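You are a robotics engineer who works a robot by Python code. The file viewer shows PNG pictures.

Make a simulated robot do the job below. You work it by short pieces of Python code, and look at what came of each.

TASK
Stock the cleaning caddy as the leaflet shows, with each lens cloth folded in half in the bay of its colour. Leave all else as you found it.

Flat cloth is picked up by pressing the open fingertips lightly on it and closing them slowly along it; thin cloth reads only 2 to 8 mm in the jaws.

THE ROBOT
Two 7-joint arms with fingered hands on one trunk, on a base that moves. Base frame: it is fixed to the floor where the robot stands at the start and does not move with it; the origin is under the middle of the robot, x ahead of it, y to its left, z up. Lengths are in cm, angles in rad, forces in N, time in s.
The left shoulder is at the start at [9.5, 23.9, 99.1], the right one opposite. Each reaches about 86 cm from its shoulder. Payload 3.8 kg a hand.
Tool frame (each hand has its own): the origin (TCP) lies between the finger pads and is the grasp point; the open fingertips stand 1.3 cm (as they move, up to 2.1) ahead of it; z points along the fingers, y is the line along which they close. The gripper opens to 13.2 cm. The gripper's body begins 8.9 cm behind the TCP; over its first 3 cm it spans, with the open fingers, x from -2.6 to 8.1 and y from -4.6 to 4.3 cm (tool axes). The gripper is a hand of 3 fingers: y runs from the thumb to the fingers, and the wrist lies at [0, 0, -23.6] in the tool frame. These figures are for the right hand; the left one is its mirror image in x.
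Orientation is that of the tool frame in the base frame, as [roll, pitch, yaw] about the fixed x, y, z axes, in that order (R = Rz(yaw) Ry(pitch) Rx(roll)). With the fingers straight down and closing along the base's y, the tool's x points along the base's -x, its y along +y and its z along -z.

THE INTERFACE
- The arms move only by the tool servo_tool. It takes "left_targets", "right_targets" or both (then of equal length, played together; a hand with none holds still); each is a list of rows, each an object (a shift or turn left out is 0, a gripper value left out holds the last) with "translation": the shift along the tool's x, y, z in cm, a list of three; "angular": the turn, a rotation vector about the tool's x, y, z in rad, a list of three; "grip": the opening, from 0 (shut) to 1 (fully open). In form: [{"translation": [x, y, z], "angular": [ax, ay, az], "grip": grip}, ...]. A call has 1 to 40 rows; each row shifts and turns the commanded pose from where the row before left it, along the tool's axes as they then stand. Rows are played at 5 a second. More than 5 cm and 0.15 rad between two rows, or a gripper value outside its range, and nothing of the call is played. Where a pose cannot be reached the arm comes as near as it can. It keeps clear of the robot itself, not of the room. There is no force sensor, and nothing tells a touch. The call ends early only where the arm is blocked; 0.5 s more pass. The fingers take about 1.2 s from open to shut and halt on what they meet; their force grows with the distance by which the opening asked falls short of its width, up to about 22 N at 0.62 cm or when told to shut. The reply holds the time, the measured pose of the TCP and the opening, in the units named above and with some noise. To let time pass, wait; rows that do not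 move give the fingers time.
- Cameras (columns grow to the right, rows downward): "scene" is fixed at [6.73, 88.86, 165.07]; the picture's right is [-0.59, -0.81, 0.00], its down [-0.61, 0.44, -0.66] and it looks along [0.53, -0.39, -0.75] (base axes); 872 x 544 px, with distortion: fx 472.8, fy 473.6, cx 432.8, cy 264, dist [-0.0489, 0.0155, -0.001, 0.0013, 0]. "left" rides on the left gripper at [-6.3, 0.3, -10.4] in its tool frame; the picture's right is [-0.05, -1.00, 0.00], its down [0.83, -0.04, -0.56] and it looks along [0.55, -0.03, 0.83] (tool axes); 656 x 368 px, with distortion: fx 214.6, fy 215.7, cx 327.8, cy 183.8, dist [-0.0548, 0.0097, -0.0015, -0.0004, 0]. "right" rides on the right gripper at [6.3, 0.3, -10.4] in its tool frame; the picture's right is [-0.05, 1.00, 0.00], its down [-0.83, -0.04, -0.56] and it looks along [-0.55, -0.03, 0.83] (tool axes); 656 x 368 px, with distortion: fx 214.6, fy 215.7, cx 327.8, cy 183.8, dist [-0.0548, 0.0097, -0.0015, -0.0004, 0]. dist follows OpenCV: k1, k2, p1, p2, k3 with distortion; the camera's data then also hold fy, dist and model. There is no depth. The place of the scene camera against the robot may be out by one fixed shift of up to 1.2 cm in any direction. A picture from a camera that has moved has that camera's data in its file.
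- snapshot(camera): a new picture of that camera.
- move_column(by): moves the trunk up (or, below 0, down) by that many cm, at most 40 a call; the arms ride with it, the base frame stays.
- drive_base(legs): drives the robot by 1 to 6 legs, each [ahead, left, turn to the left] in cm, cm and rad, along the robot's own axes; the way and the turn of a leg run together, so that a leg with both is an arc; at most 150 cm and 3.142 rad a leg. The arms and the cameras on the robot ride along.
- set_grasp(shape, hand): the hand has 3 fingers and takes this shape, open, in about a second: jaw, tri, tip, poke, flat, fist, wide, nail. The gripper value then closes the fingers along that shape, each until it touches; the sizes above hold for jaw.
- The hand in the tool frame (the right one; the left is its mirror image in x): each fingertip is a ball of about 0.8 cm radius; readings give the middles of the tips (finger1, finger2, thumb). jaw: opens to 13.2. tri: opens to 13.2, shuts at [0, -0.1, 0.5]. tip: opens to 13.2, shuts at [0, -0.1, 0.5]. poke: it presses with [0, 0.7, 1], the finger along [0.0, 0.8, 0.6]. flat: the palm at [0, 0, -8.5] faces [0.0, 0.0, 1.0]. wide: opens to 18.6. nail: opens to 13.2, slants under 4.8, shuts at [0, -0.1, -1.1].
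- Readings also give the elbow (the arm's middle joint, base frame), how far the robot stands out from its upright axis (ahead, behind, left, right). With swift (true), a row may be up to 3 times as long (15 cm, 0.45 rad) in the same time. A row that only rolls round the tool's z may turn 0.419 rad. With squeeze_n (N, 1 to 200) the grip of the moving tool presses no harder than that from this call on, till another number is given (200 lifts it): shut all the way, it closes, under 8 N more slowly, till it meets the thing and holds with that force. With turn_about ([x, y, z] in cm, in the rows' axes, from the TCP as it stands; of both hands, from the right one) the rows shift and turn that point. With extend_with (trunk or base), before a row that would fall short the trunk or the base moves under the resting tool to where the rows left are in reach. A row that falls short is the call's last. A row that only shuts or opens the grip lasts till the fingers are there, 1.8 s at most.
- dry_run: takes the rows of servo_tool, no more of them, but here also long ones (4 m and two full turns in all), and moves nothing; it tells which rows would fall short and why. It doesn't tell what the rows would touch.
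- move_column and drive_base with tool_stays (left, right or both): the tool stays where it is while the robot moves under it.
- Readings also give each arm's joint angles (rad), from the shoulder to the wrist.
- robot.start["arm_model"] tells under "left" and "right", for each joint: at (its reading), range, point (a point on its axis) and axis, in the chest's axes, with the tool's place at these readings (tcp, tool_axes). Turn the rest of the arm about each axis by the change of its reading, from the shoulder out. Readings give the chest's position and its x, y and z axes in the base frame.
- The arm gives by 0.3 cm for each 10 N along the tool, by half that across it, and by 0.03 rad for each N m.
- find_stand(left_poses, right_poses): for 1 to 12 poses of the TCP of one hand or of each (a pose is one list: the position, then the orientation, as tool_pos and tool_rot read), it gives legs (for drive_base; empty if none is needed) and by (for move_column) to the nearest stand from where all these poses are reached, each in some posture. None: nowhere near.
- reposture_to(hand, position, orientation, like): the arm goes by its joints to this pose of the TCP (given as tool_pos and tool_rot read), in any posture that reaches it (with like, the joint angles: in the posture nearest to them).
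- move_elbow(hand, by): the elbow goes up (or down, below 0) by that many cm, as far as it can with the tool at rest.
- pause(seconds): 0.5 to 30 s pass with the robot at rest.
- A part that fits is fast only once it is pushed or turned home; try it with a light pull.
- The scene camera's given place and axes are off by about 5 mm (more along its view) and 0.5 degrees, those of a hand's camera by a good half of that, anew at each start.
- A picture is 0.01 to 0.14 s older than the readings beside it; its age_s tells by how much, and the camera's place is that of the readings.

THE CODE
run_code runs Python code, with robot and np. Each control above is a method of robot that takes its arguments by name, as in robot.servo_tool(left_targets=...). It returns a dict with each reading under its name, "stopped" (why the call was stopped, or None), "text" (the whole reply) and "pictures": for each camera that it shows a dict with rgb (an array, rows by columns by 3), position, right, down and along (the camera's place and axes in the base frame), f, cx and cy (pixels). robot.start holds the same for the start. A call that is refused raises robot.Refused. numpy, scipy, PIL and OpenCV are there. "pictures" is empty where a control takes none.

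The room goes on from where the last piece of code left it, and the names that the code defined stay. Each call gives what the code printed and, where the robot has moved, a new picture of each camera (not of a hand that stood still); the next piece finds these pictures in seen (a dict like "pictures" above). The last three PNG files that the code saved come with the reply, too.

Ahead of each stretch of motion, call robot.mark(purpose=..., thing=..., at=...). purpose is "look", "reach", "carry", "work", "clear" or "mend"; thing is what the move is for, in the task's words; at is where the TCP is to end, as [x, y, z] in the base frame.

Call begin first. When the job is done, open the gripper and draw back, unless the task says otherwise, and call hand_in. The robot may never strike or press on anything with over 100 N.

Request:
begin()

```text
The code runs in /workdir/runs/start0.
clock: 0.0
left_tool_pos: [27.63, 34.21, 113.19]
left_tool_rot: [-3.141, 0.0, -3.141]
left_width: 13.2
left_shape: jaw
left_fingertips: [[-1.26, 7.4, 0.5], [1.16, 7.4, 0.54], [-0.03, -7.55, 0.32]]
left_joint angles: [1.215, 2.471, 0.058, 1.81, -0.55, 2.011, -1.016]
left_elbow: [4.75, 46.47, 121.87]
right_tool_pos: [36.94, 4.17, 104.32]
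right_tool_rot: [3.14, 0.0, 3.138]
right_width: 13.2
right_shape: jaw
right_fingertips: [[1.23, 7.37, 0.51], [-1.13, 7.42, 0.49], [0.06, -7.53, 0.39]]
right_joint angles: [2.471, 0.586, -0.901, 1.639, 2.011, -2.011, 0.215]
right_elbow: [39.81, -22.32, 114.19]
trunk travel left (down, up): [-30.0, 18.2]
robot x, y, heading: [-0.38, -0.3, -0.002]
stands out: [46.6, 28.9, 54.5, 30.2]
chest position: [5.62, 0.01, 100.13]
chest axes: [[0.8433, 0.0, -0.5375], [0.0, 1.0, 0.0], [0.5375, 0.0, 0.8433]]
at 0 s; pictures: scene, right, left
```

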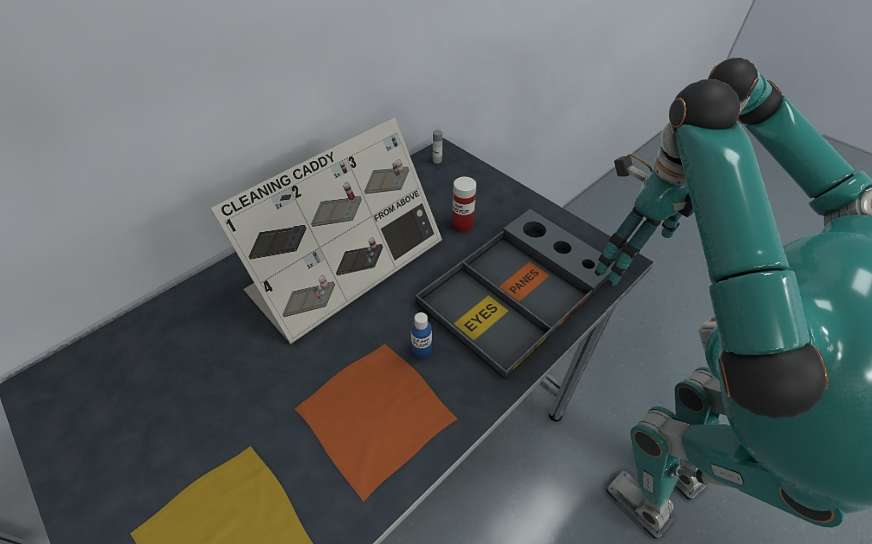

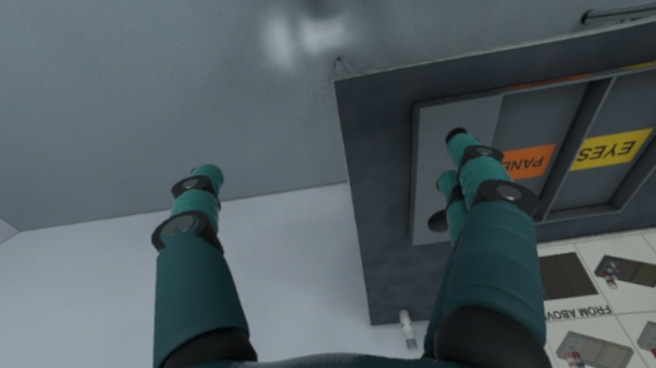

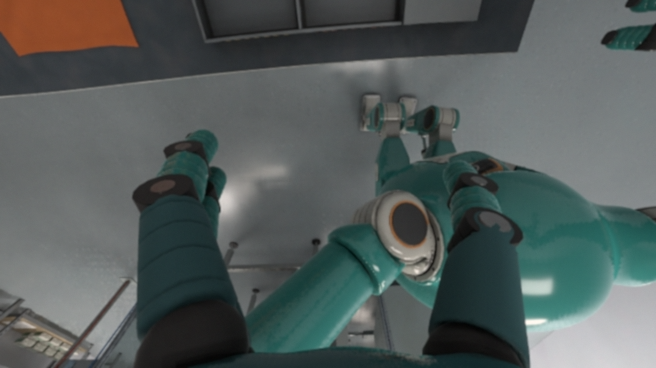

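```python
from PIL import Image
import cv2
print(robot.start.keys())
P=robot.start['pictures']
for k,v in P.items():
    print(k,{a:(b if a!='rgb' else b.shape) for a,b in v.items()})
im=P['scene']['rgb']
Image.fromarray(im).save('scene0.png')
def crop(im,x0,y0,x1,y1,s,name):
    c=cv2.resize(im[y0:y1,x0:x1],None,fx=s,fy=s,interpolation=cv2.INTER_CUBIC)
    Image.fromarray(c).save(name)
crop(im,200,105,460,355,5,'a.png')
crop(im,390,115,670,390,4,'b.png')
print(robot.start['arm_model'])
```

```text
dict_keys(['stopped', 'text', 'clock', 'left_tool_pos', 'left_tool_rot', 'left_width', 'left_shape', 'left_fingertips', 'left_joint angles', 'left_elbow', 'right_tool_pos', 'right_tool_rot', 'right_width', 'right_shape', 'right_fingertips', 'right_joint angles', 'right_elbow', 'trunk travel left (down, up)', 'robot x, y, heading', 'stands out', 'chest position', 'chest axes', 'pictures', 'arm_model'])
scene {'position': array([  6.73,  88.86, 165.07]), 'right': array([-0.5898, -0.8075,  0.    ]), 'down': array([-0.6073,  0.4436, -0.6591]), 'along': array([ 0.5322, -0.3888, -0.7521]), 'f': 472.8, 'cx': 432.8, 'cy': 264.0, 'fy': 473.6, 'dist': array([-0.0489,  0.0155, -0.001 ,  0.0013,  0.    ]), 'model': 'radial', 'age_s': 0.078, 'rgb': (544, 872, 3)}
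right {'position': array([ 30.62,   4.65, 114.87]), 'right': array([0.0549, 0.9985, 0.0013]), 'down': array([ 0.8298, -0.0463,  0.556 ]), 'along': array([ 0.5552, -0.0294, -0.8312]), 'f': 214.6, 'cx': 327.8, 'cy': 183.8, 'fy': 215.7, 'dist': array([-0.0548,  0.0097, -0.0015, -0.0004,  0.    ]), 'model': 'radial', 'age_s': 0.048, 'rgb': (368, 656, 3)}
left {'position': array([ 33.88,  34.4 , 123.59]), 'right': array([ 5.030e-02, -9.988e-01, -6.000e-04]), 'down': array([-0.8307, -0.0422,  0.5551]), 'along': array([-0.5544, -0.0274, -0.8317]), 'f': 214.6, 'cx': 327.8, 'cy': 183.8, 'fy': 215.7, 'dist': array([-0.0548,  0.0097, -0.0015, -0.0004,  0.    ]), 'model': 'radial', 'age_s': 0.043, 'rgb': (368, 656, 3)}
{'left': {'at': [1.21492, 2.47104, 0.05742, 1.8106, -0.5503, 2.00992, -1.01631], 'range': [[-1.15192, 2.96706], [-0.40143, 2.56563], [-2.56563, 2.56563], [0.03491, 2.51327], [-2.86234, 2.86234], [-2.00713, 2.00713], [-3.00197, 3.00197]], 'point': [[2.0, 17.39, 0.0], [3.91, 23.9, 1.27], [-1.21, 30.96, 5.45], [-12.26, 46.52, 17.86], [-9.57, 43.85, 27.08], [-1.06, 34.2, 42.7], [1.9, 34.2, 38.06]], 'axis': [[0.0, -0.9553, -0.2955], [0.3484, -0.277, 0.8955], [0.5295, -0.7302, -0.4318], [0.7922, 0.6076, -0.0561], [-0.4205, 0.4769, -0.7718], [0.444, 0.85, 0.2833], [-0.5374, -0.0004, 0.8433]], 'slides': [False, False, False, False, False, False, False], 'tcp': [11.64, 34.21, 22.77], 'tool_axes': [[-0.8433, 0.0002, -0.5374], [0.0, 1.0, 0.0005], [0.5374, 0.0004, -0.8433]]}, 'right': {'at': [2.47104, 0.58695, -0.90024, 1.63939, 2.01044, -2.0101, 0.21415], 'range': [[-1.15192, 2.96706], [-0.40143, 2.56563], [-2.56563, 2.56563], [0.03491, 2.51327], [-2.86234, 2.86234], [-2.00713, 2.00713], [-3.00197, 3.00197]], 'point': [[2.0, -17.39, 0.0], [3.27, -23.22, 3.48], [9.03, -23.68, 11.23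], [21.45, -22.16, 30.24], [19.43, -13.7, 35.12], [11.56, 4.2, 40.33], [14.51, 4.2, 35.69]], 'axis': [[0.0, -0.9553, 0.2955], [0.7835, -0.1836, -0.5936], [0.596, -0.0483, 0.8016], [-0.7232, -0.4663, 0.5095], [-0.3891, 0.8846, 0.2572], [0.8242, 0.2096, 0.5261], [0.5379, 0.001, -0.843]], 'slides': [False, False, False, False, False, False, False], 'tcp': [24.27, 4.22, 20.4], 'tool_axes': [[-0.843, 0.003, -0.5379], [0.002, 1.0, 0.0025], [0.5379, 0.001, -0.843]]}}
at 0 s; pictures: scene0.png, a.png, b.png
```

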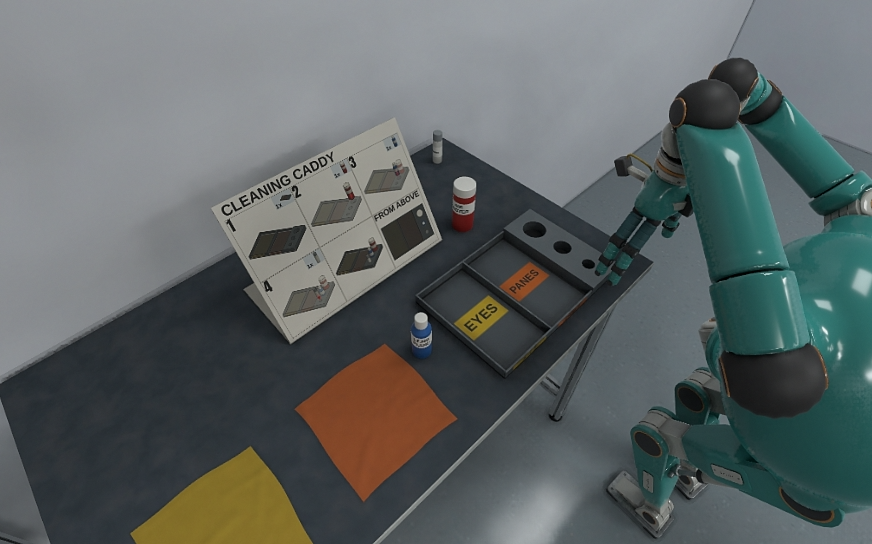

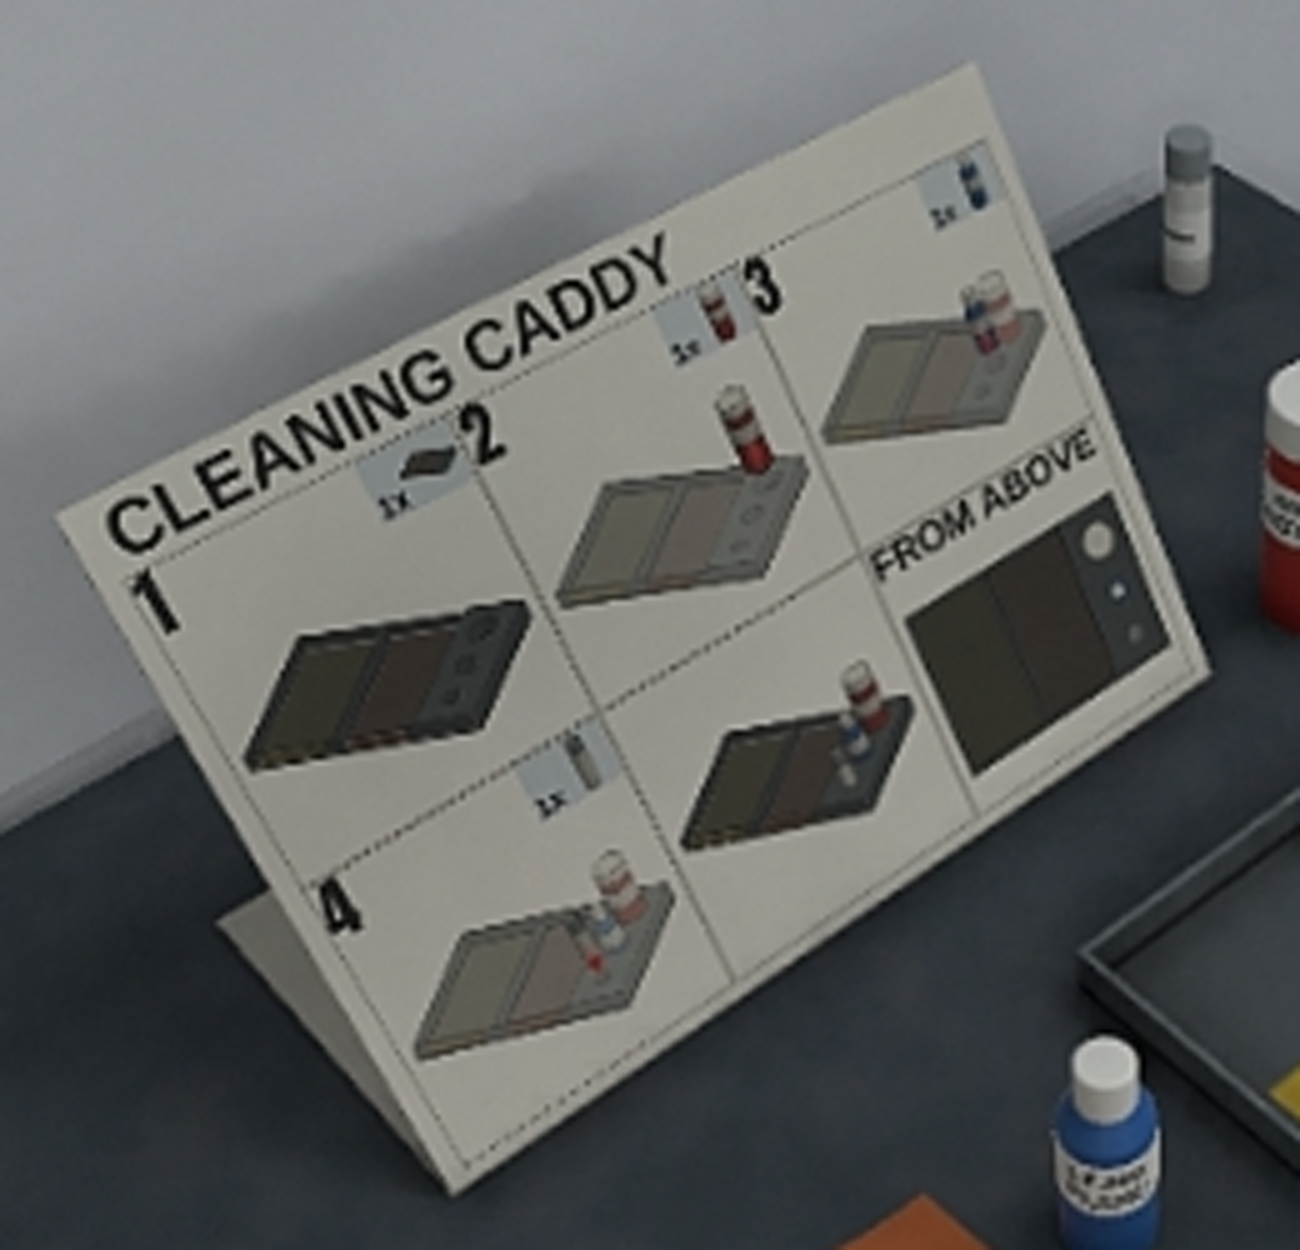

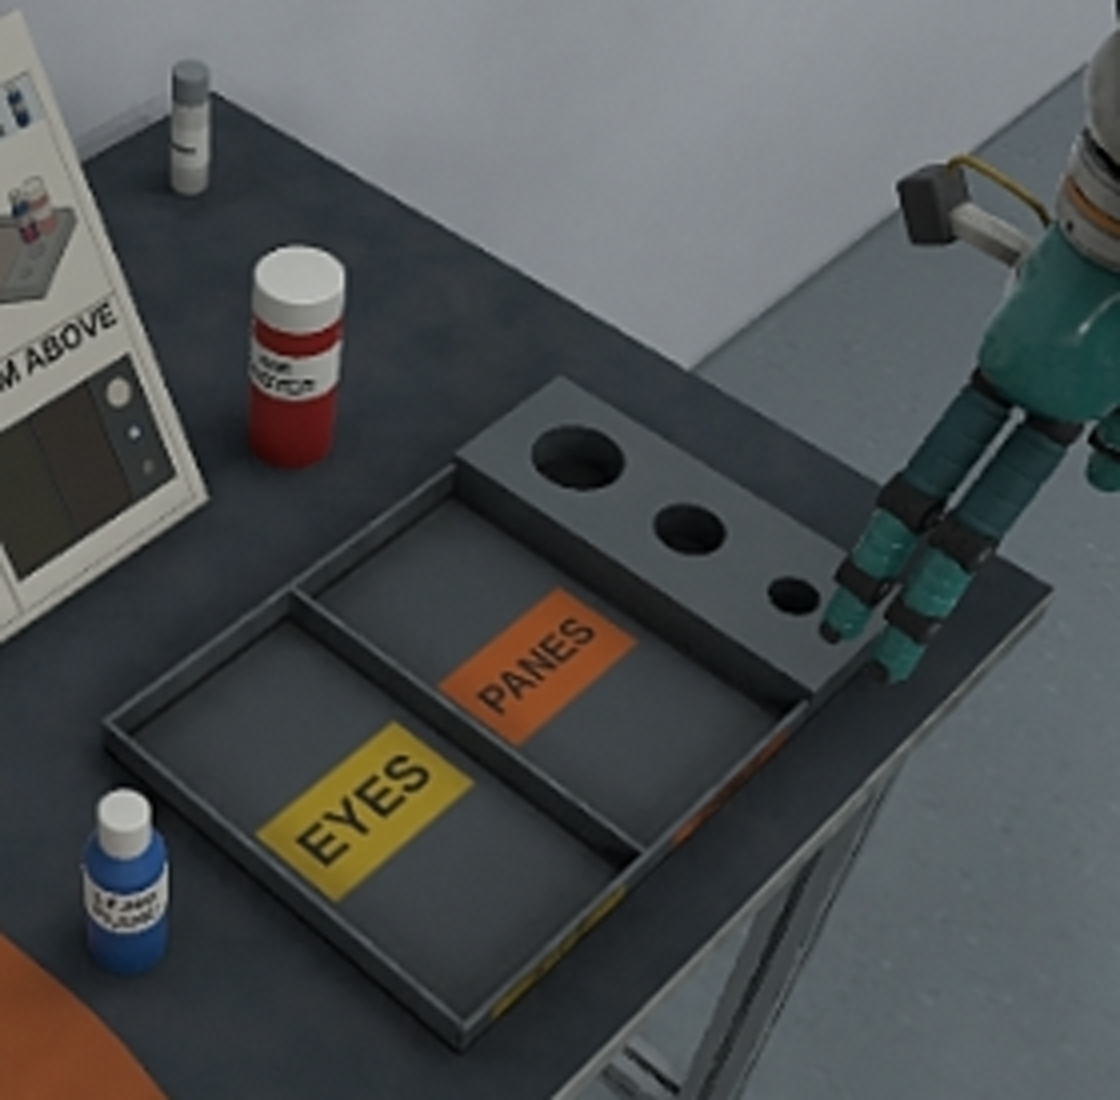

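```python
def avg(cam,n=6):
    ims=[]
    for i in range(n):
        r=robot.snapshot(camera=cam); p=r['pictures'][cam]; ims.append(p['rgb'].astype(np.float32))
    q=dict(p); q['rgb']=np.clip(np.mean(ims,0)+.5,0,255).astype(np.uint8); return q
S0=avg('scene',8); R0=avg('right',6); L0=avg('left',6)
src=np.float32([[211.5,208],[394.5,117.5],[442,239.5],[291,344]])
W,H=1400,1000
M=cv2.getPerspectiveTransform(src,np.float32([[0,0],[W,0],[W,H],[0,H]]))
Image.fromarray(cv2.warpPerspective(S0['rgb'],M,(W,H),flags=cv2.INTER_CUBIC)).save('a.png')
crop(R0['rgb'],320,0,656,368,3,'b.png')
crop(L0['rgb'],0,0,656,130,2,'c.png')
```

```text
at 0 s; pictures: a.png, b.png, c.png
```

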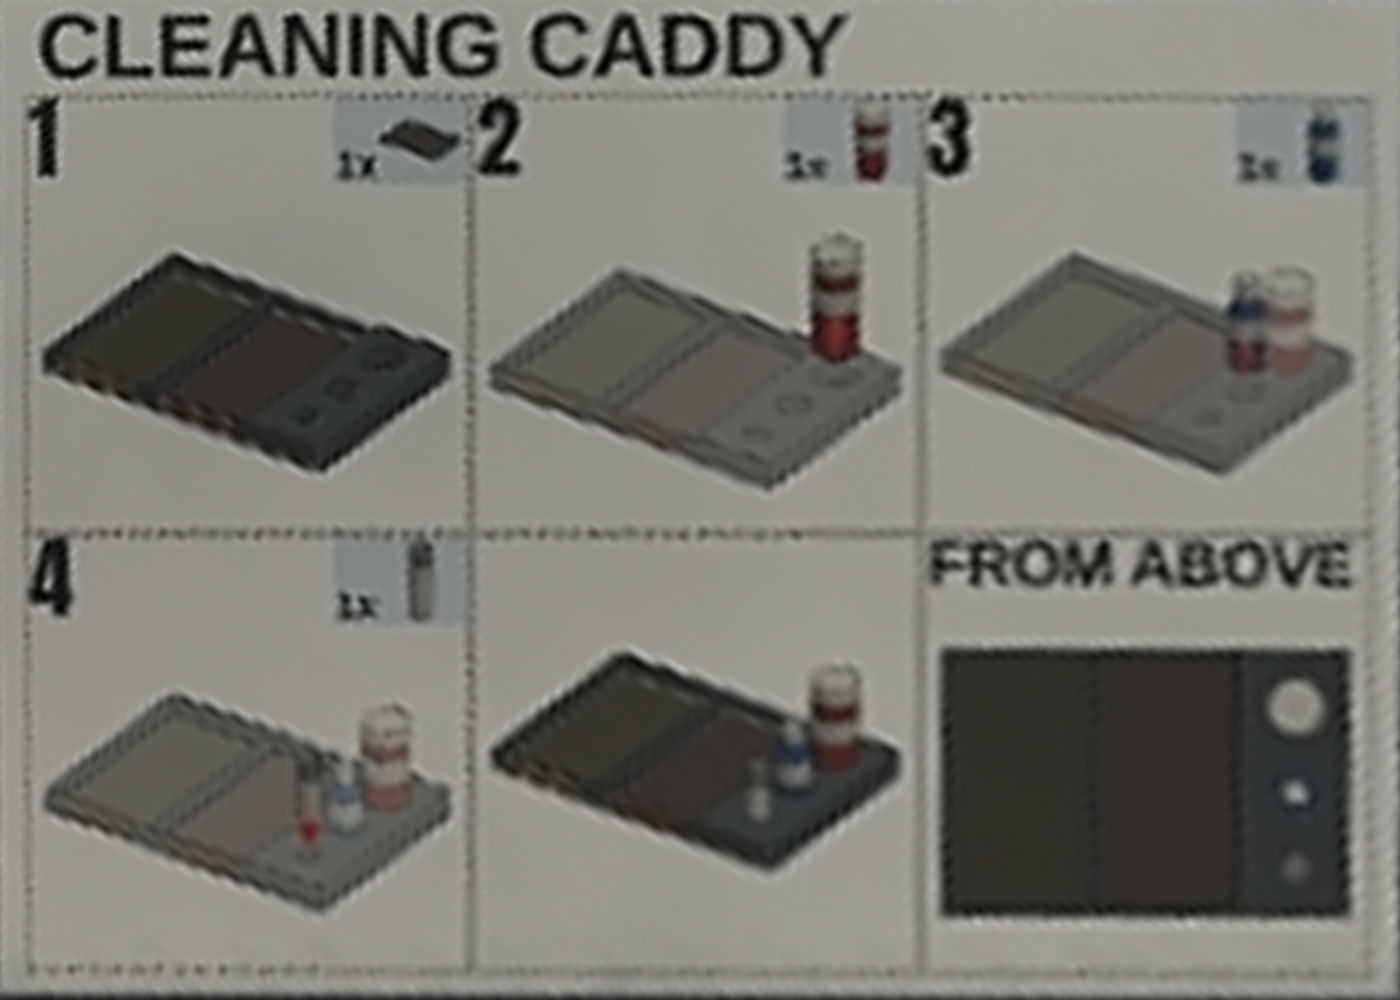

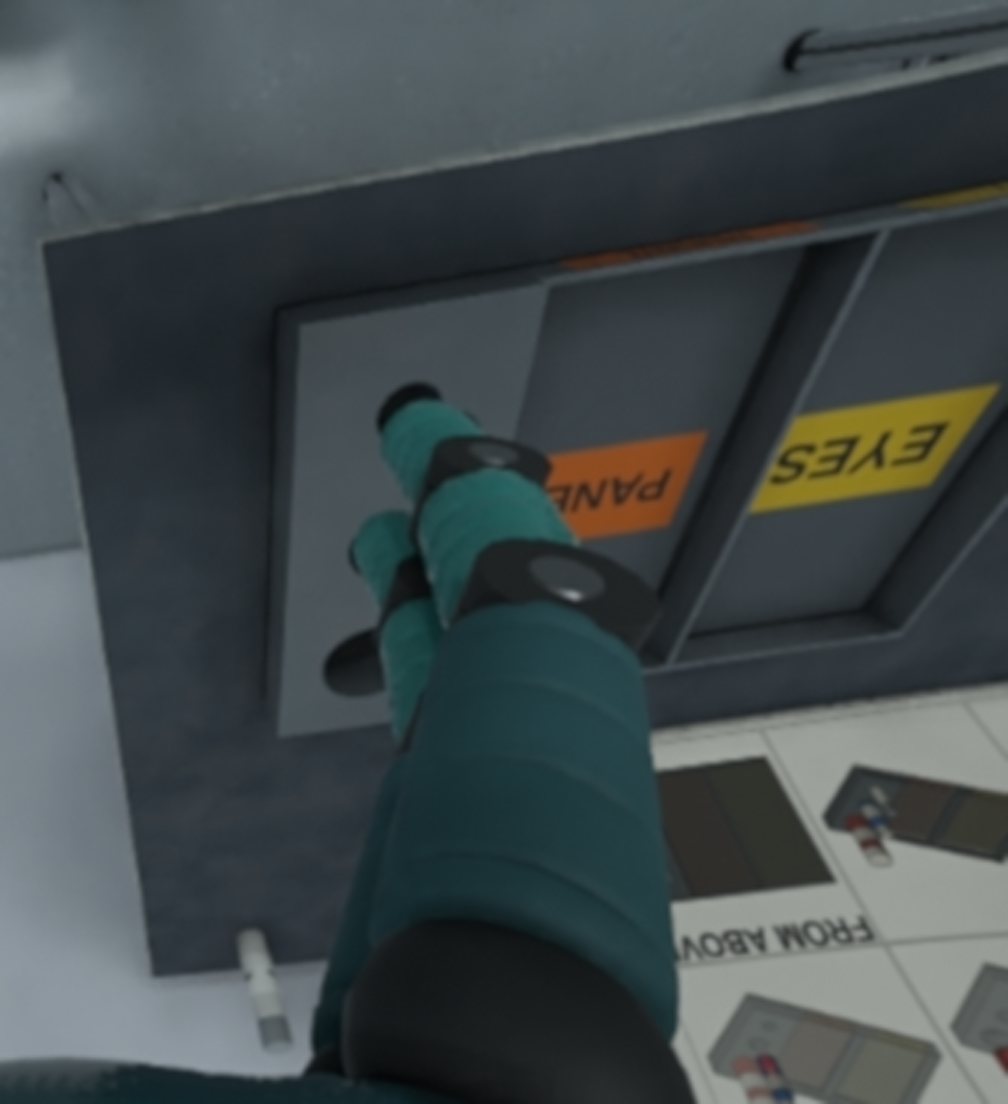

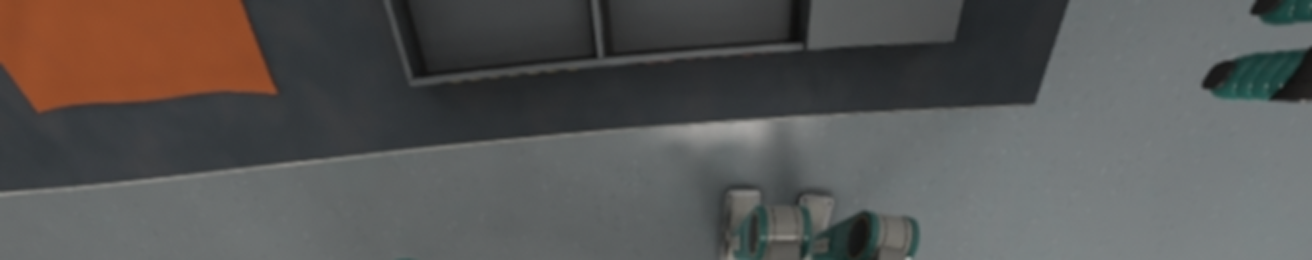

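```python
def K(c): return np.array([[c['f'],0,c['cx']],[0,c['fy'],c['cy']],[0,0,1.]])
def ray(c,px):
    u=cv2.undistortPointsIter(np.array([[px]],float),K(c),np.array(c['dist'],float),None,None,(3,50,1e-9))[0,0]
    d=u[0]*c['right']+u[1]*c['down']+c['along']; return np.array(c['position'],float),d/np.linalg.norm(d)
def onz(c,px,z):
    o,d=ray(c,px); return o+d*(z-o[2])/d[2]
def proj(c,p):
    p=np.atleast_2d(np.array(p,float))-c['position']
    q=np.stack([p@c['right'],p@c['down'],p@c['along']],1)
    return cv2.projectPoints(q,np.zeros(3),np.zeros(3),K(c),np.array(c['dist'],float))[0][:,0].squeeze()
def tri(*obs):
    A=np.zeros((3,3));b=np.zeros(3);rs=[]
    for c,px in obs:
        o,d=ray(c,px);m=np.eye(3)-np.outer(d,d);A+=m;b+=m@o;rs.append((o,m))
    p=np.linalg.solve(A,b); return p.round(2),[round(float(np.linalg.norm(m@(p-o))),2) for o,m in rs]
np.set_printoptions(precision=2,suppress=True)
def cp(x,y,x0,y0,s): return ((x+.5)/s-.5+x0,(y+.5)/s-.5+y0)
sb=lambda x,y:cp(x,y,390,115,4); rb=lambda x,y:cp(x,y,320,0,3); lc=lambda x,y:cp(x,y,0,0,2)
print('table near right corner',tri((S0,sb(1052,590)),(R0,rb(43,243)),(L0,lc(1035,102))))
print('RL',tri((R0,rb(43,243)),(L0,lc(1035,102))))
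print('far corner',tri((S0,sb(215,90)),(R0,rb(152,976))))
print('block far right',tri((S0,sb(559,375)),(R0,rb(279,737))))
print('block near right',tri((L0,lc(955,41)),(R0,rb(299,325))))
print('block near left',tri((S0,sb(812,694)),(L0,lc(808,47)),(R0,rb(547,286))))
print('caddy near left top',tri((S0,sb(464,1030)),(L0,lc(412,84))))
print('caddy far left top',tri((S0,sb(103,722)),(R0,rb(902,635))))
print('eyes label',tri((S0,sb(339,902)),(R0,rb(1000,384))),tri((S0,sb(257,833)),(R0,rb(936,487))),tri((S0,sb(396,722)),(R0,rb(750,514))))
print('panes',tri((S0,sb(520,744)),(R0,rb(707,431))))
print('orange corner',tri((S0,(456.5,420)),(L0,lc(277,94))),tri((S0,(364,500.5)),(L0,lc(39,112))))
print('tube top',tri((S0,sb(191,70)),(R0,rb(277,1045))),tri((S0,sb(189,185)),(R0,rb(251,938))))
```

```text
table near right corner (array([34.84,  5.05, 84.49]), [0.82, 0.23, 0.95])
RL (array([34.79,  5.22, 86.21]), [0.1, 0.1])
far corner (array([103.36,  14.26,  84.55]), [0.82, 0.82])
block far right (array([62.68, 18.99, 87.88]), [0.58, 0.58])
block near right (array([37.66, 15.  , 89.51]), [0.06, 0.06])
block near left (array([36.64, 25.13, 88.03]), [0.79, 0.9, 0.43])
caddy near left top (array([33.26, 52.77, 85.88]), [0.07, 0.07])
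caddy far left top (array([57.41, 56.53, 87.52]), [0.48, 0.48])
eyes label (array([42.57, 52.81, 85.57]), [0.38, 0.38]) (array([48.14, 53.62, 85.81]), [0.46, 0.46]) (array([49.19, 43.51, 86.03]), [0.41, 0.41])
panes (array([44.44, 38.93, 85.48]), [0.35, 0.35])
orange corner (array([32.18, 65.23, 83.68]), [0.19, 0.19]) (array([30.19, 85.61, 84.32]), [0.28, 0.28])
tube top (array([94.93, 22.83, 93.94]), [0.74, 0.74]) (array([94.8 , 23.09, 84.96]), [0.91, 0.91])
at 0 s; pictures: none, as the robot has not moved
```

```python
def zoom(c,x0,y0,x1,y1,s,name,pts=None,gain=1.0,step=10):
    im=c['rgb'] if isinstance(c,dict) else c
    z=cv2.resize(im[y0:y1,x0:x1],None,fx=s,fy=s,interpolation=cv2.INTER_CUBIC)
    z=np.clip(z.astype(np.float32)*gain,0,255).astype(np.uint8)
    for x in range((x0+step-1)//step*step,x1,step):
        X=int((x-x0+.5)*s); cv2.line(z,(X,0),(X,8),(255,255,0),1); cv2.putText(z,str(x),(X-12,20),0,.35,(255,255,0),1)
    for y in range((y0+step-1)//step*step,y1,step):
        Y=int((y-y0+.5)*s); cv2.line(z,(0,Y),(8,Y),(255,255,0),1); cv2.putText(z,str(y),(10,Y+4),0,.35,(255,255,0),1)
    if pts is not None:
        for p in np.atleast_2d(pts):
            if np.all(np.abs(p)<5000): cv2.circle(z,(int(round((p[0]-x0+.5)*s-.5)),int(round((p[1]-y0+.5)*s-.5))),2,(255,0,255),-1)
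    if name: Image.fromarray(z).save(name)
    return z
zoom(S0,490,195,660,335,8,'a.png',gain=1.6)
zoom(S0,400,250,570,390,8,'b.png',gain=1.6)
zoom(S0,410,115,500,245,9,'c.png',gain=1.4)
```

```text
at 0 s; pictures: a.png, b.png, c.png
```

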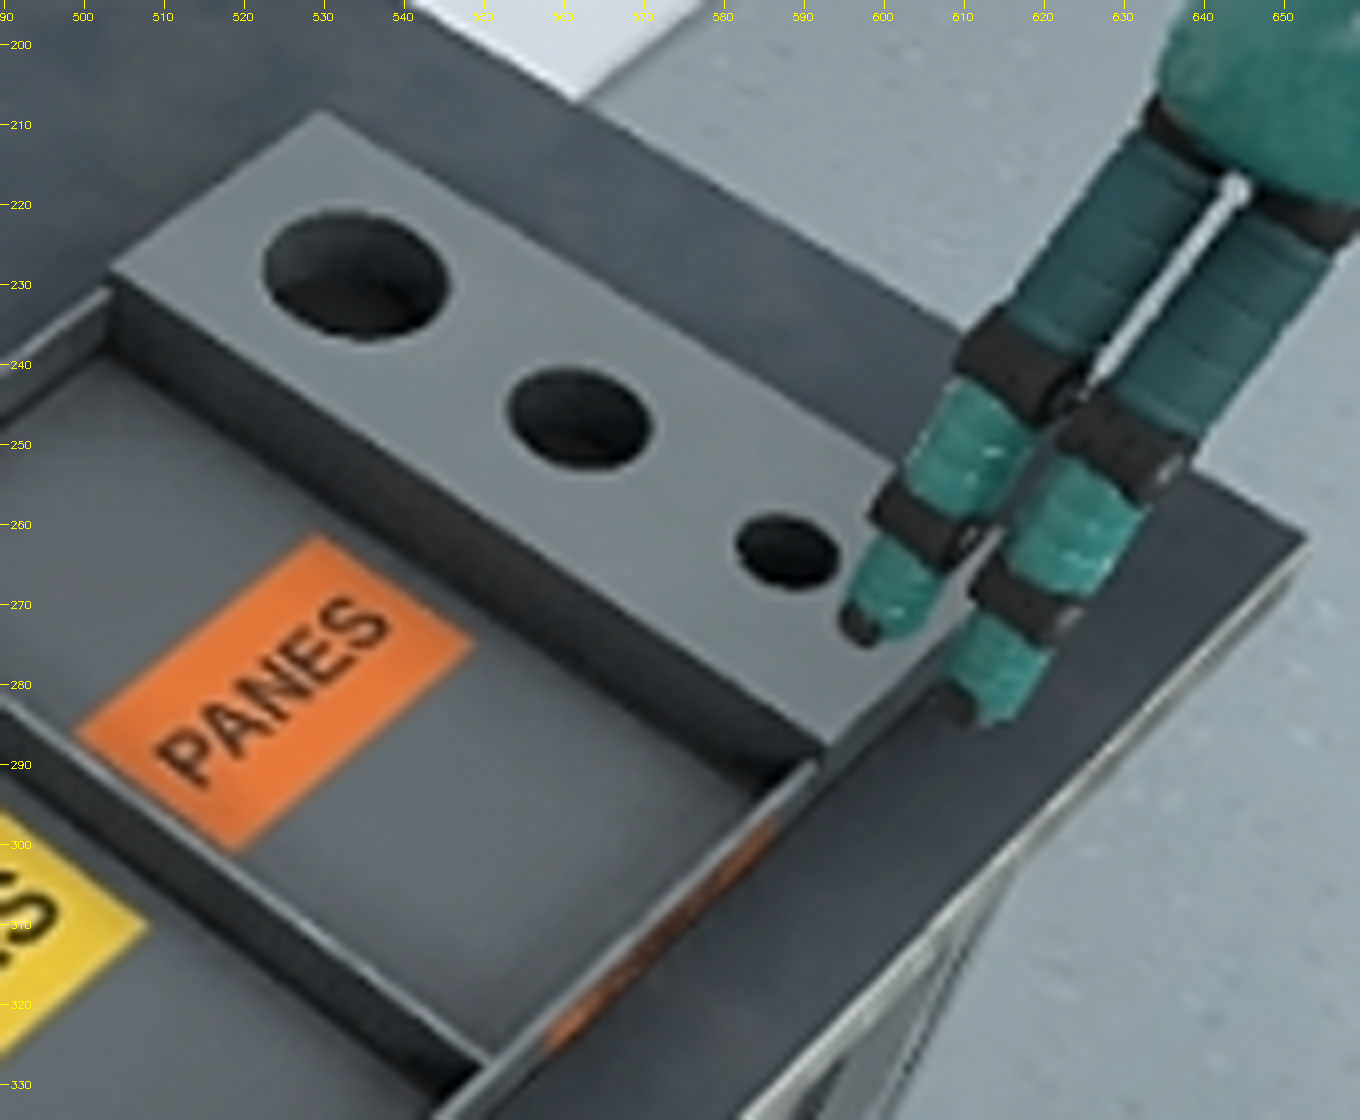

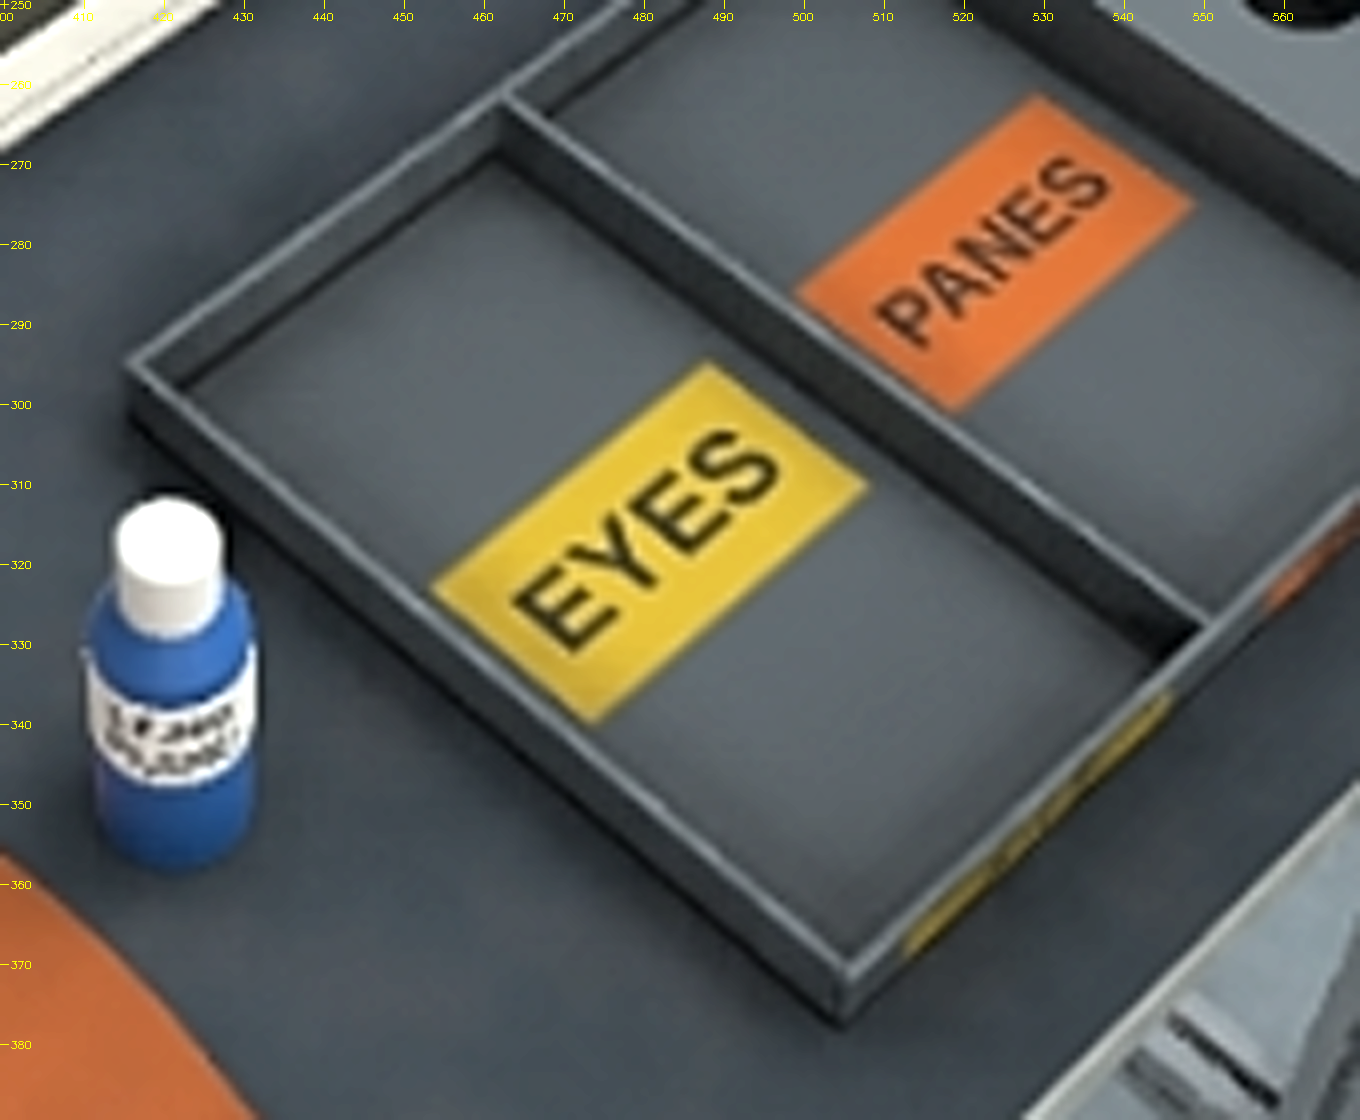

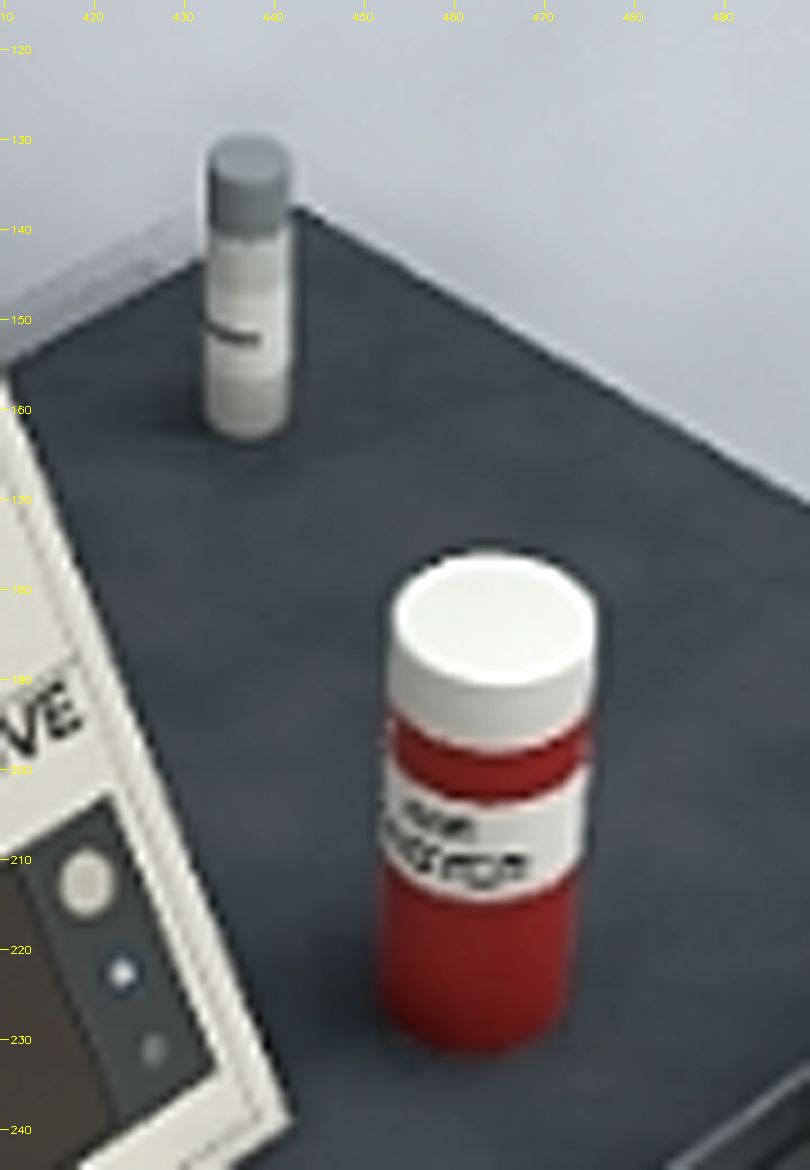

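```python
zoom(R0,325,55,505,260,6,'a.png',gain=1.6)
zoom(R0,490,50,656,245,6,'b.png',gain=1.6)
z1=zoom(L0,0,0,330,75,4,None,gain=1.8);z2=zoom(L0,250,0,580,75,4,None,gain=1.8)
z3=zoom(R0,340,290,450,368,6,None,gain=1.6)
o=np.zeros((600+468,1320,3),np.uint8);o[:300]=z1;o[300:600]=z2;o[600:,:660]=z3
Image.fromarray(o).save('c.png')
```

```text
at 0 s; pictures: a.png, b.png, c.png
```

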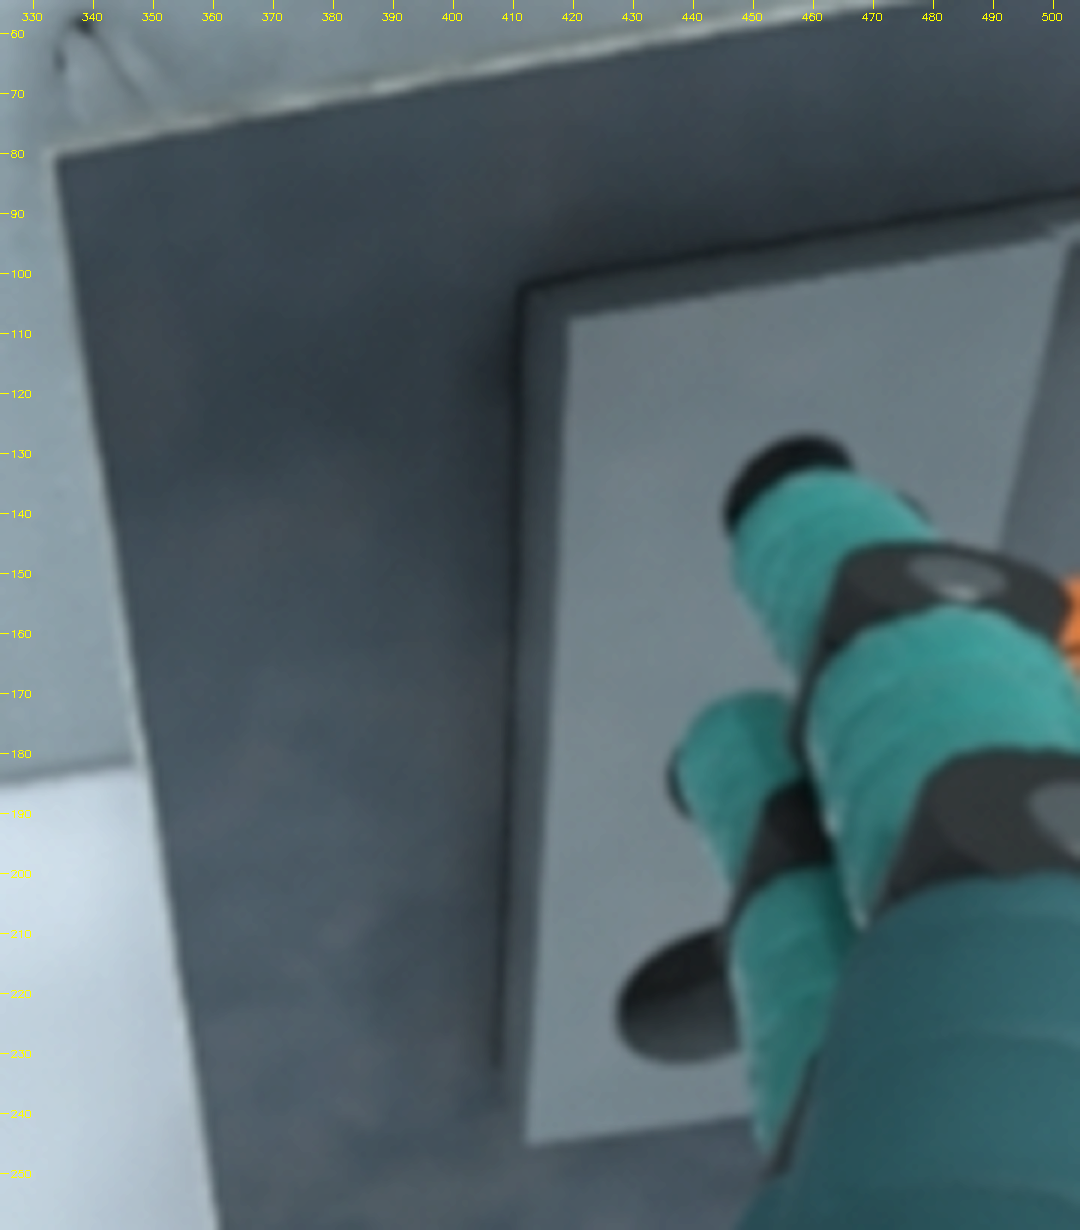

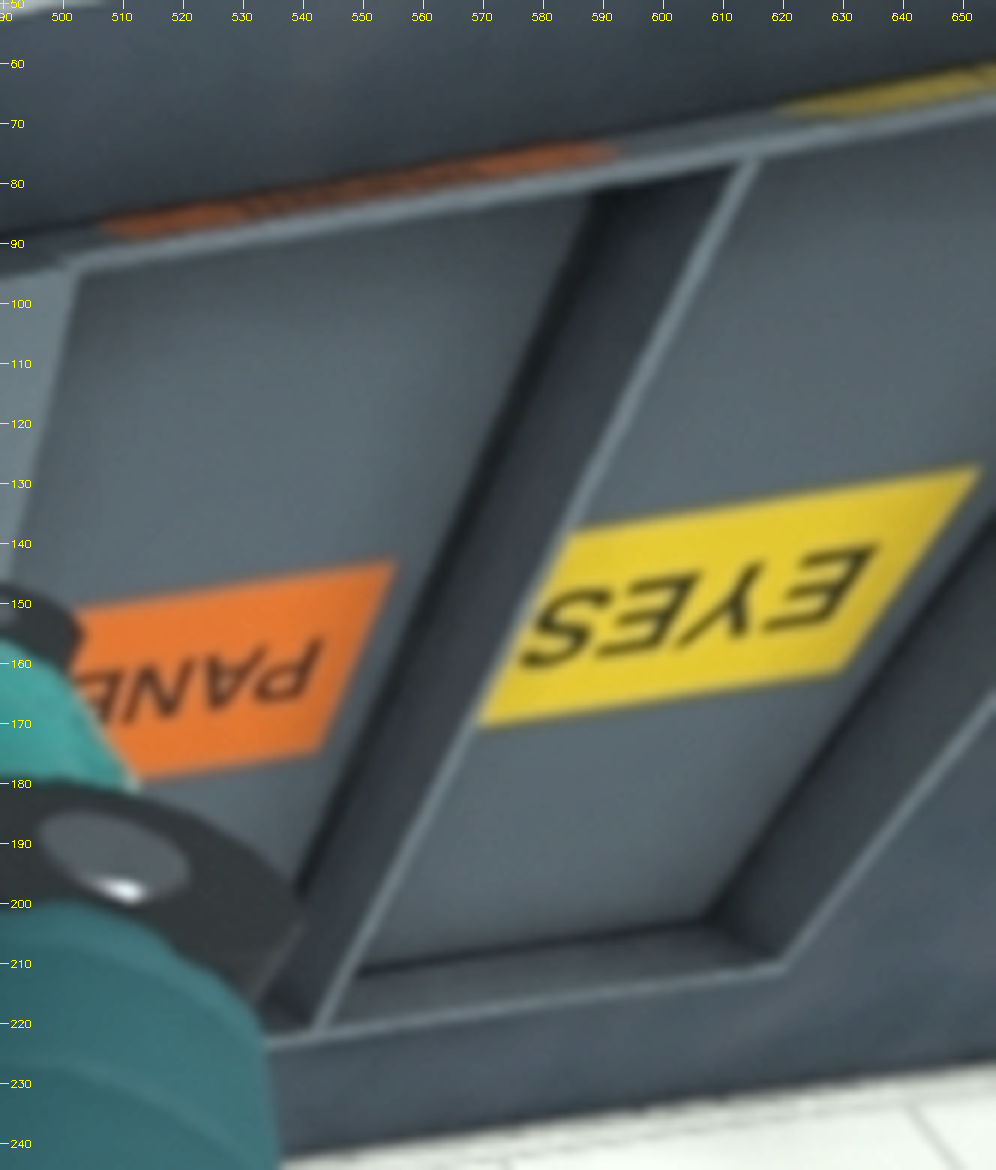

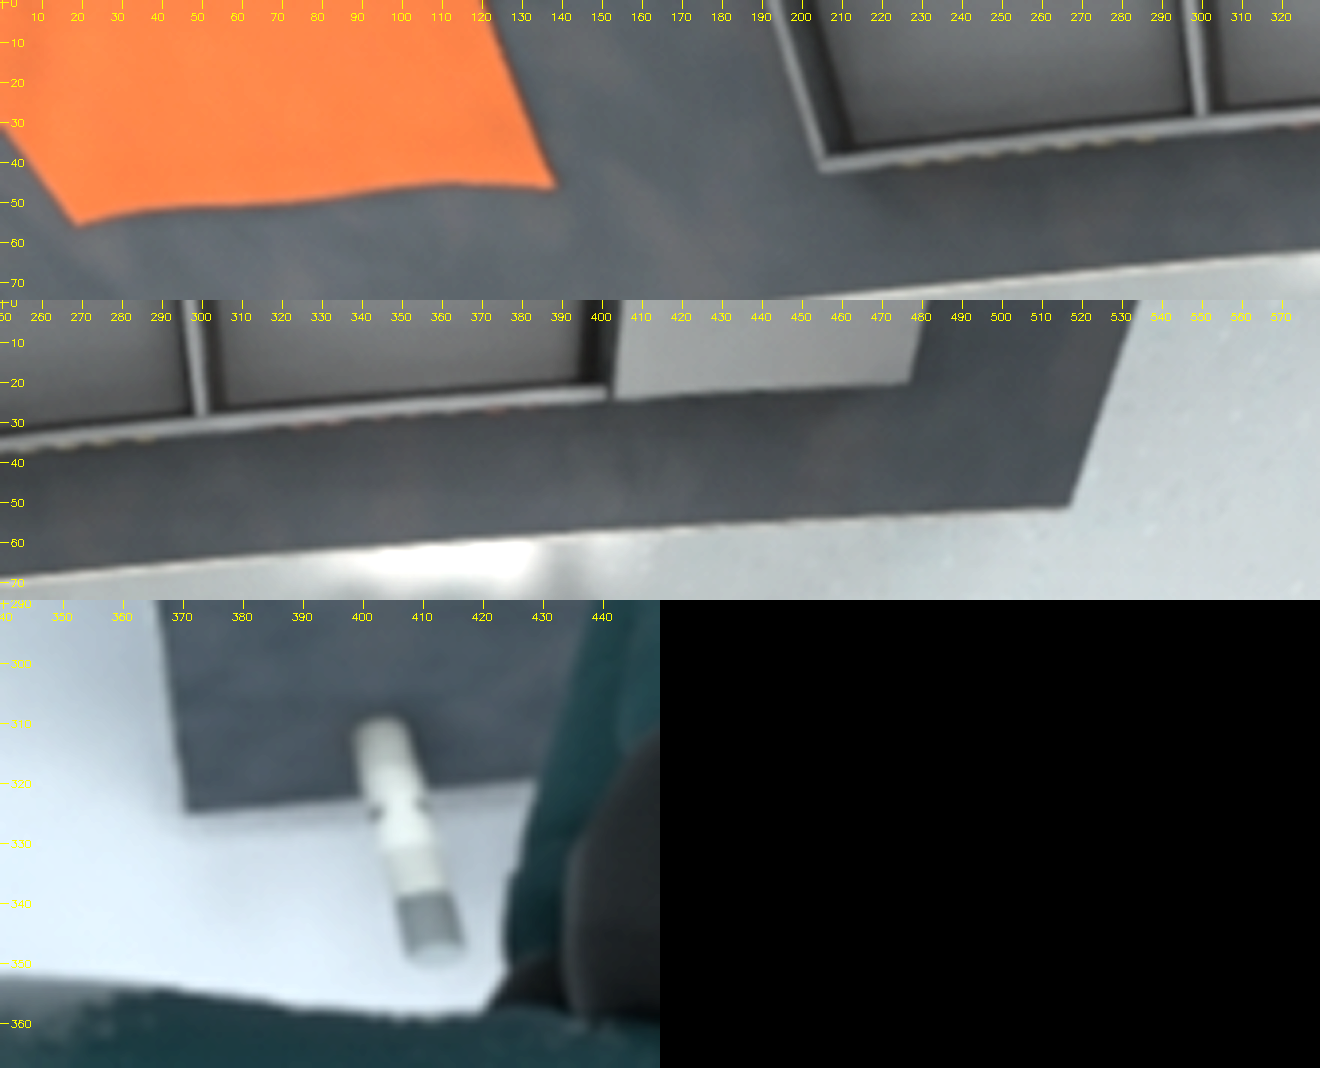

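```python
from scipy.optimize import least_squares
from scipy.spatial.transform import Rotation as Rot
VIEWS={'S0':('scene',S0),'R0':('right',R0),'L0':('left',L0)}
OBS=[]
def ob(name,**kw):
    for v,p in kw.items(): OBS.append((name,v,np.array(p[:2],float),p[2] if len(p)>2 else .5))
ob('T1',S0=(653,261.6),R0=(333.5,80.3),L0=(517,51.2))
ob('T2',S0=(442.3,137.2),R0=(370.5,325.2))
ob('B1',S0=(529.9,208.1),R0=(412.2,245.2))
ob('B2',R0=(419.3,107.6),L0=(477,20))
ob('B3',S0=(593.4,287.6),L0=(403.2,24.2),R0=(502.5,93.5,1))
ob('B4',S0=(503.2,227.8))
ob('W1',S0=(505.6,370.8),L0=(206,40.7))
ob('W2',S0=(416.4,295.2),R0=(619.8,210.6))
ob('W3',S0=(462.4,261.3),R0=(542.3,222))
ob('W4',S0=(551.2,328.2),R0=(614.8,74.6),L0=(300.4,29.7))
ob('F1',S0=(473.6,340.3,1),R0=(653.3,127))
ob('F2',S0=(453.2,323,1),R0=(630,161.3))
ob('F3',S0=(518.7,301.2),R0=(555.6,142.4))
ob('F4',S0=(498.8,286),R0=(542.7,174.4))
ob('F5',S0=(488.1,294.4));ob('F6',S0=(508.3,310.2));ob('F7',S0=(529.3,261));ob('F8',S0=(549,274.9))
ob('O1',S0=(456.5,420,1),L0=(139,46.7))
ob('O2',S0=(364,500.5,1),L0=(18.7,56.2))
DEL={'scene':np.zeros(6),'left':np.zeros(6),'right':np.zeros(6)}
def adj(c,d):
    A=np.stack([c['right'],c['down'],c['along']],1).astype(float)
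    q=dict(c); q['position']=c['position']+A@d[:3]; B=A@Rot.from_rotvec(d[3:]).as_matrix()
    q['right'],q['down'],q['along']=B.T; return q
GR='TBWF'
def bundle(verbose=True):
    global DEL,PT,ZG
    names=sorted({o[0] for o in OBS})
    z0={'T':85.5,'B':89,'W':88,'F':86}
    x0=[0]*18+[z0[g] for g in GR]
    for n in names:
        o=[o for o in OBS if o[0]==n][0]; p=onz(VIEWS[o[1]][1],o[2],z0.get(n[0],86)); x0+=list(p)
    def unpack(x):
        D={'scene':x[0:6],'left':x[6:12],'right':x[12:18]}; Z=dict(zip(GR,x[18:22]))
        return D,Z,{n:x[22+3*i:25+3*i] for i,n in enumerate(names)}
    def res(x):
        D,Z,Pn=unpack(x); r=[]
        cams={k:adj(c,D[t]) for k,(t,c) in VIEWS.items()}
        for n,v,px,s in OBS: r+=list((proj(cams[v],Pn[n])-px)/s)
        for n in names:
            if n[0] in GR: r.append((Pn[n][2]-Z[n[0]])/.02)
            if n[0]=='O': r.append((Pn[n][2]-Z['T']-.3)/.3)
        r+=list(D['scene']/np.array([.7,.7,.9,.007,.007,.007]))
        for k in('left','right'): r+=list(D[k]/np.array([.2,.2,.3,.004,.004,.004]))
        def perp(a,b,c):
            if all(k in Pn for k in(a,b,c)):
                u=(Pn[a]-Pn[b])[:2];w=(Pn[c]-Pn[b])[:2]; r.append(u@w/np.linalg.norm(u)/np.linalg.norm(w)/.003)
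        perp('B1','B2','B3');perp('B2','B3','B4');perp('B3','B4','B1');perp('W2','W1','W4');perp('W1','W2','W3');perp('W2','W3','W4')
        return np.array(r)
    s=least_squares(res,np.array(x0,float),loss='soft_l1',f_scale=2)
    DEL,ZG,PT=unpack(s.x)
    if verbose:
        cov=np.linalg.inv(s.jac.T@s.jac); print('cost',s.cost,'zsd',np.sqrt(np.diag(cov))[18:22])
        for k in DEL: print(k,DEL[k][:3],np.degrees(DEL[k][3:]))
        print(ZG)
        for n in names: print(n,PT[n],[(o[1],(proj(adj(VIEWS[o[1]][1],DEL[VIEWS[o[1]][0]]),PT[n])-o[2]).round(1).tolist()) for o in OBS if o[0]==n])
bundle()
```

```text
cost 7.017302716285444 zsd [0.37 0.32 0.33 0.34]
scene [ 0.55 -0.54  0.42] [0.43 0.18 0.17]
left [-0.18  0.04  0.09] [-0.06 -0.07 -0.21]
right [-0.1   0.05  0.08] [ 0.13 -0.21  0.01]
{'T': np.float64(85.34799373990418), 'B': np.float64(88.840472795065), 'W': np.float64(87.98048723559263), 'F': np.float64(86.10601087378386)}
B1 [62.19 18.13 88.84] [('S0', [-0.0, 0.0]), ('R0', [0.0, -0.1])]
B2 [37.73 15.02 88.84] [('R0', [-0.1, -0.2]), ('L0', [-0.0, -0.2])]
B3 [36.48 24.79 88.84] [('S0', [0.0, 0.1]), ('L0', [0.1, -0.1]), ('R0', [0.5, -0.1])]
B4 [60.94 27.91 88.84] [('S0', [0.0, -0.1])]
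F1 [42.69 51.62 86.1 ] [('S0', [0.4, -0.2]), ('R0', [0.1, 0.1])]
F2 [48.31 52.46 86.11] [('S0', [-0.2, 0.1]), ('R0', [-0.1, -0.1])]
F3 [44.42 37.96 86.1 ] [('S0', [0.3, 0.1]), ('R0', [0.1, 0.3])]
F4 [49.98 38.68 86.11] [('S0', [-0.1, 0.3]), ('R0', [-0.2, 0.0])]
F5 [49.66 41.96 86.11] [('S0', [0.0, -0.0])]
F6 [44.06 41.31 86.11] [('S0', [0.0, -0.0])]
F7 [51.36 28.25 86.11] [('S0', [0.0, -0.0])]
F8 [45.81 27.64 86.11] [('S0', [-0.0, 0.0])]
O1 [32.21 64.2  85.39] [('S0', [0.1, -0.5]), ('L0', [-0.1, 0.1])]
O2 [30.24 84.33 85.84] [('S0', [-0.4, -0.0]), ('L0', [0.1, -0.0])]
T1 [34.77  4.96 85.35] [('S0', [-0.1, 0.1]), ('R0', [-0.2, 0.1]), ('L0', [-0.1, 0.1])]
T2 [103.04  13.6   85.35] [('S0', [0.2, -0.2]), ('R0', [0.2, 0.1])]
W1 [33.31 52.   87.98] [('S0', [0.3, 0.0]), ('L0', [-0.2, -0.1])]
W2 [57.25 55.11 87.98] [('S0', [0.1, 0.1]), ('R0', [-0.1, -0.2])]
W3 [58.99 41.65 87.98] [('S0', [-0.3, 0.1]), ('R0', [-0.3, -0.1])]
W4 [35.06 38.54 87.98] [('S0', [-0.1, -0.5]), ('R0', [0.2, 0.1]), ('L0', [0.0, 0.2])]
at 0 s; pictures: none, as the robot has not moved
```

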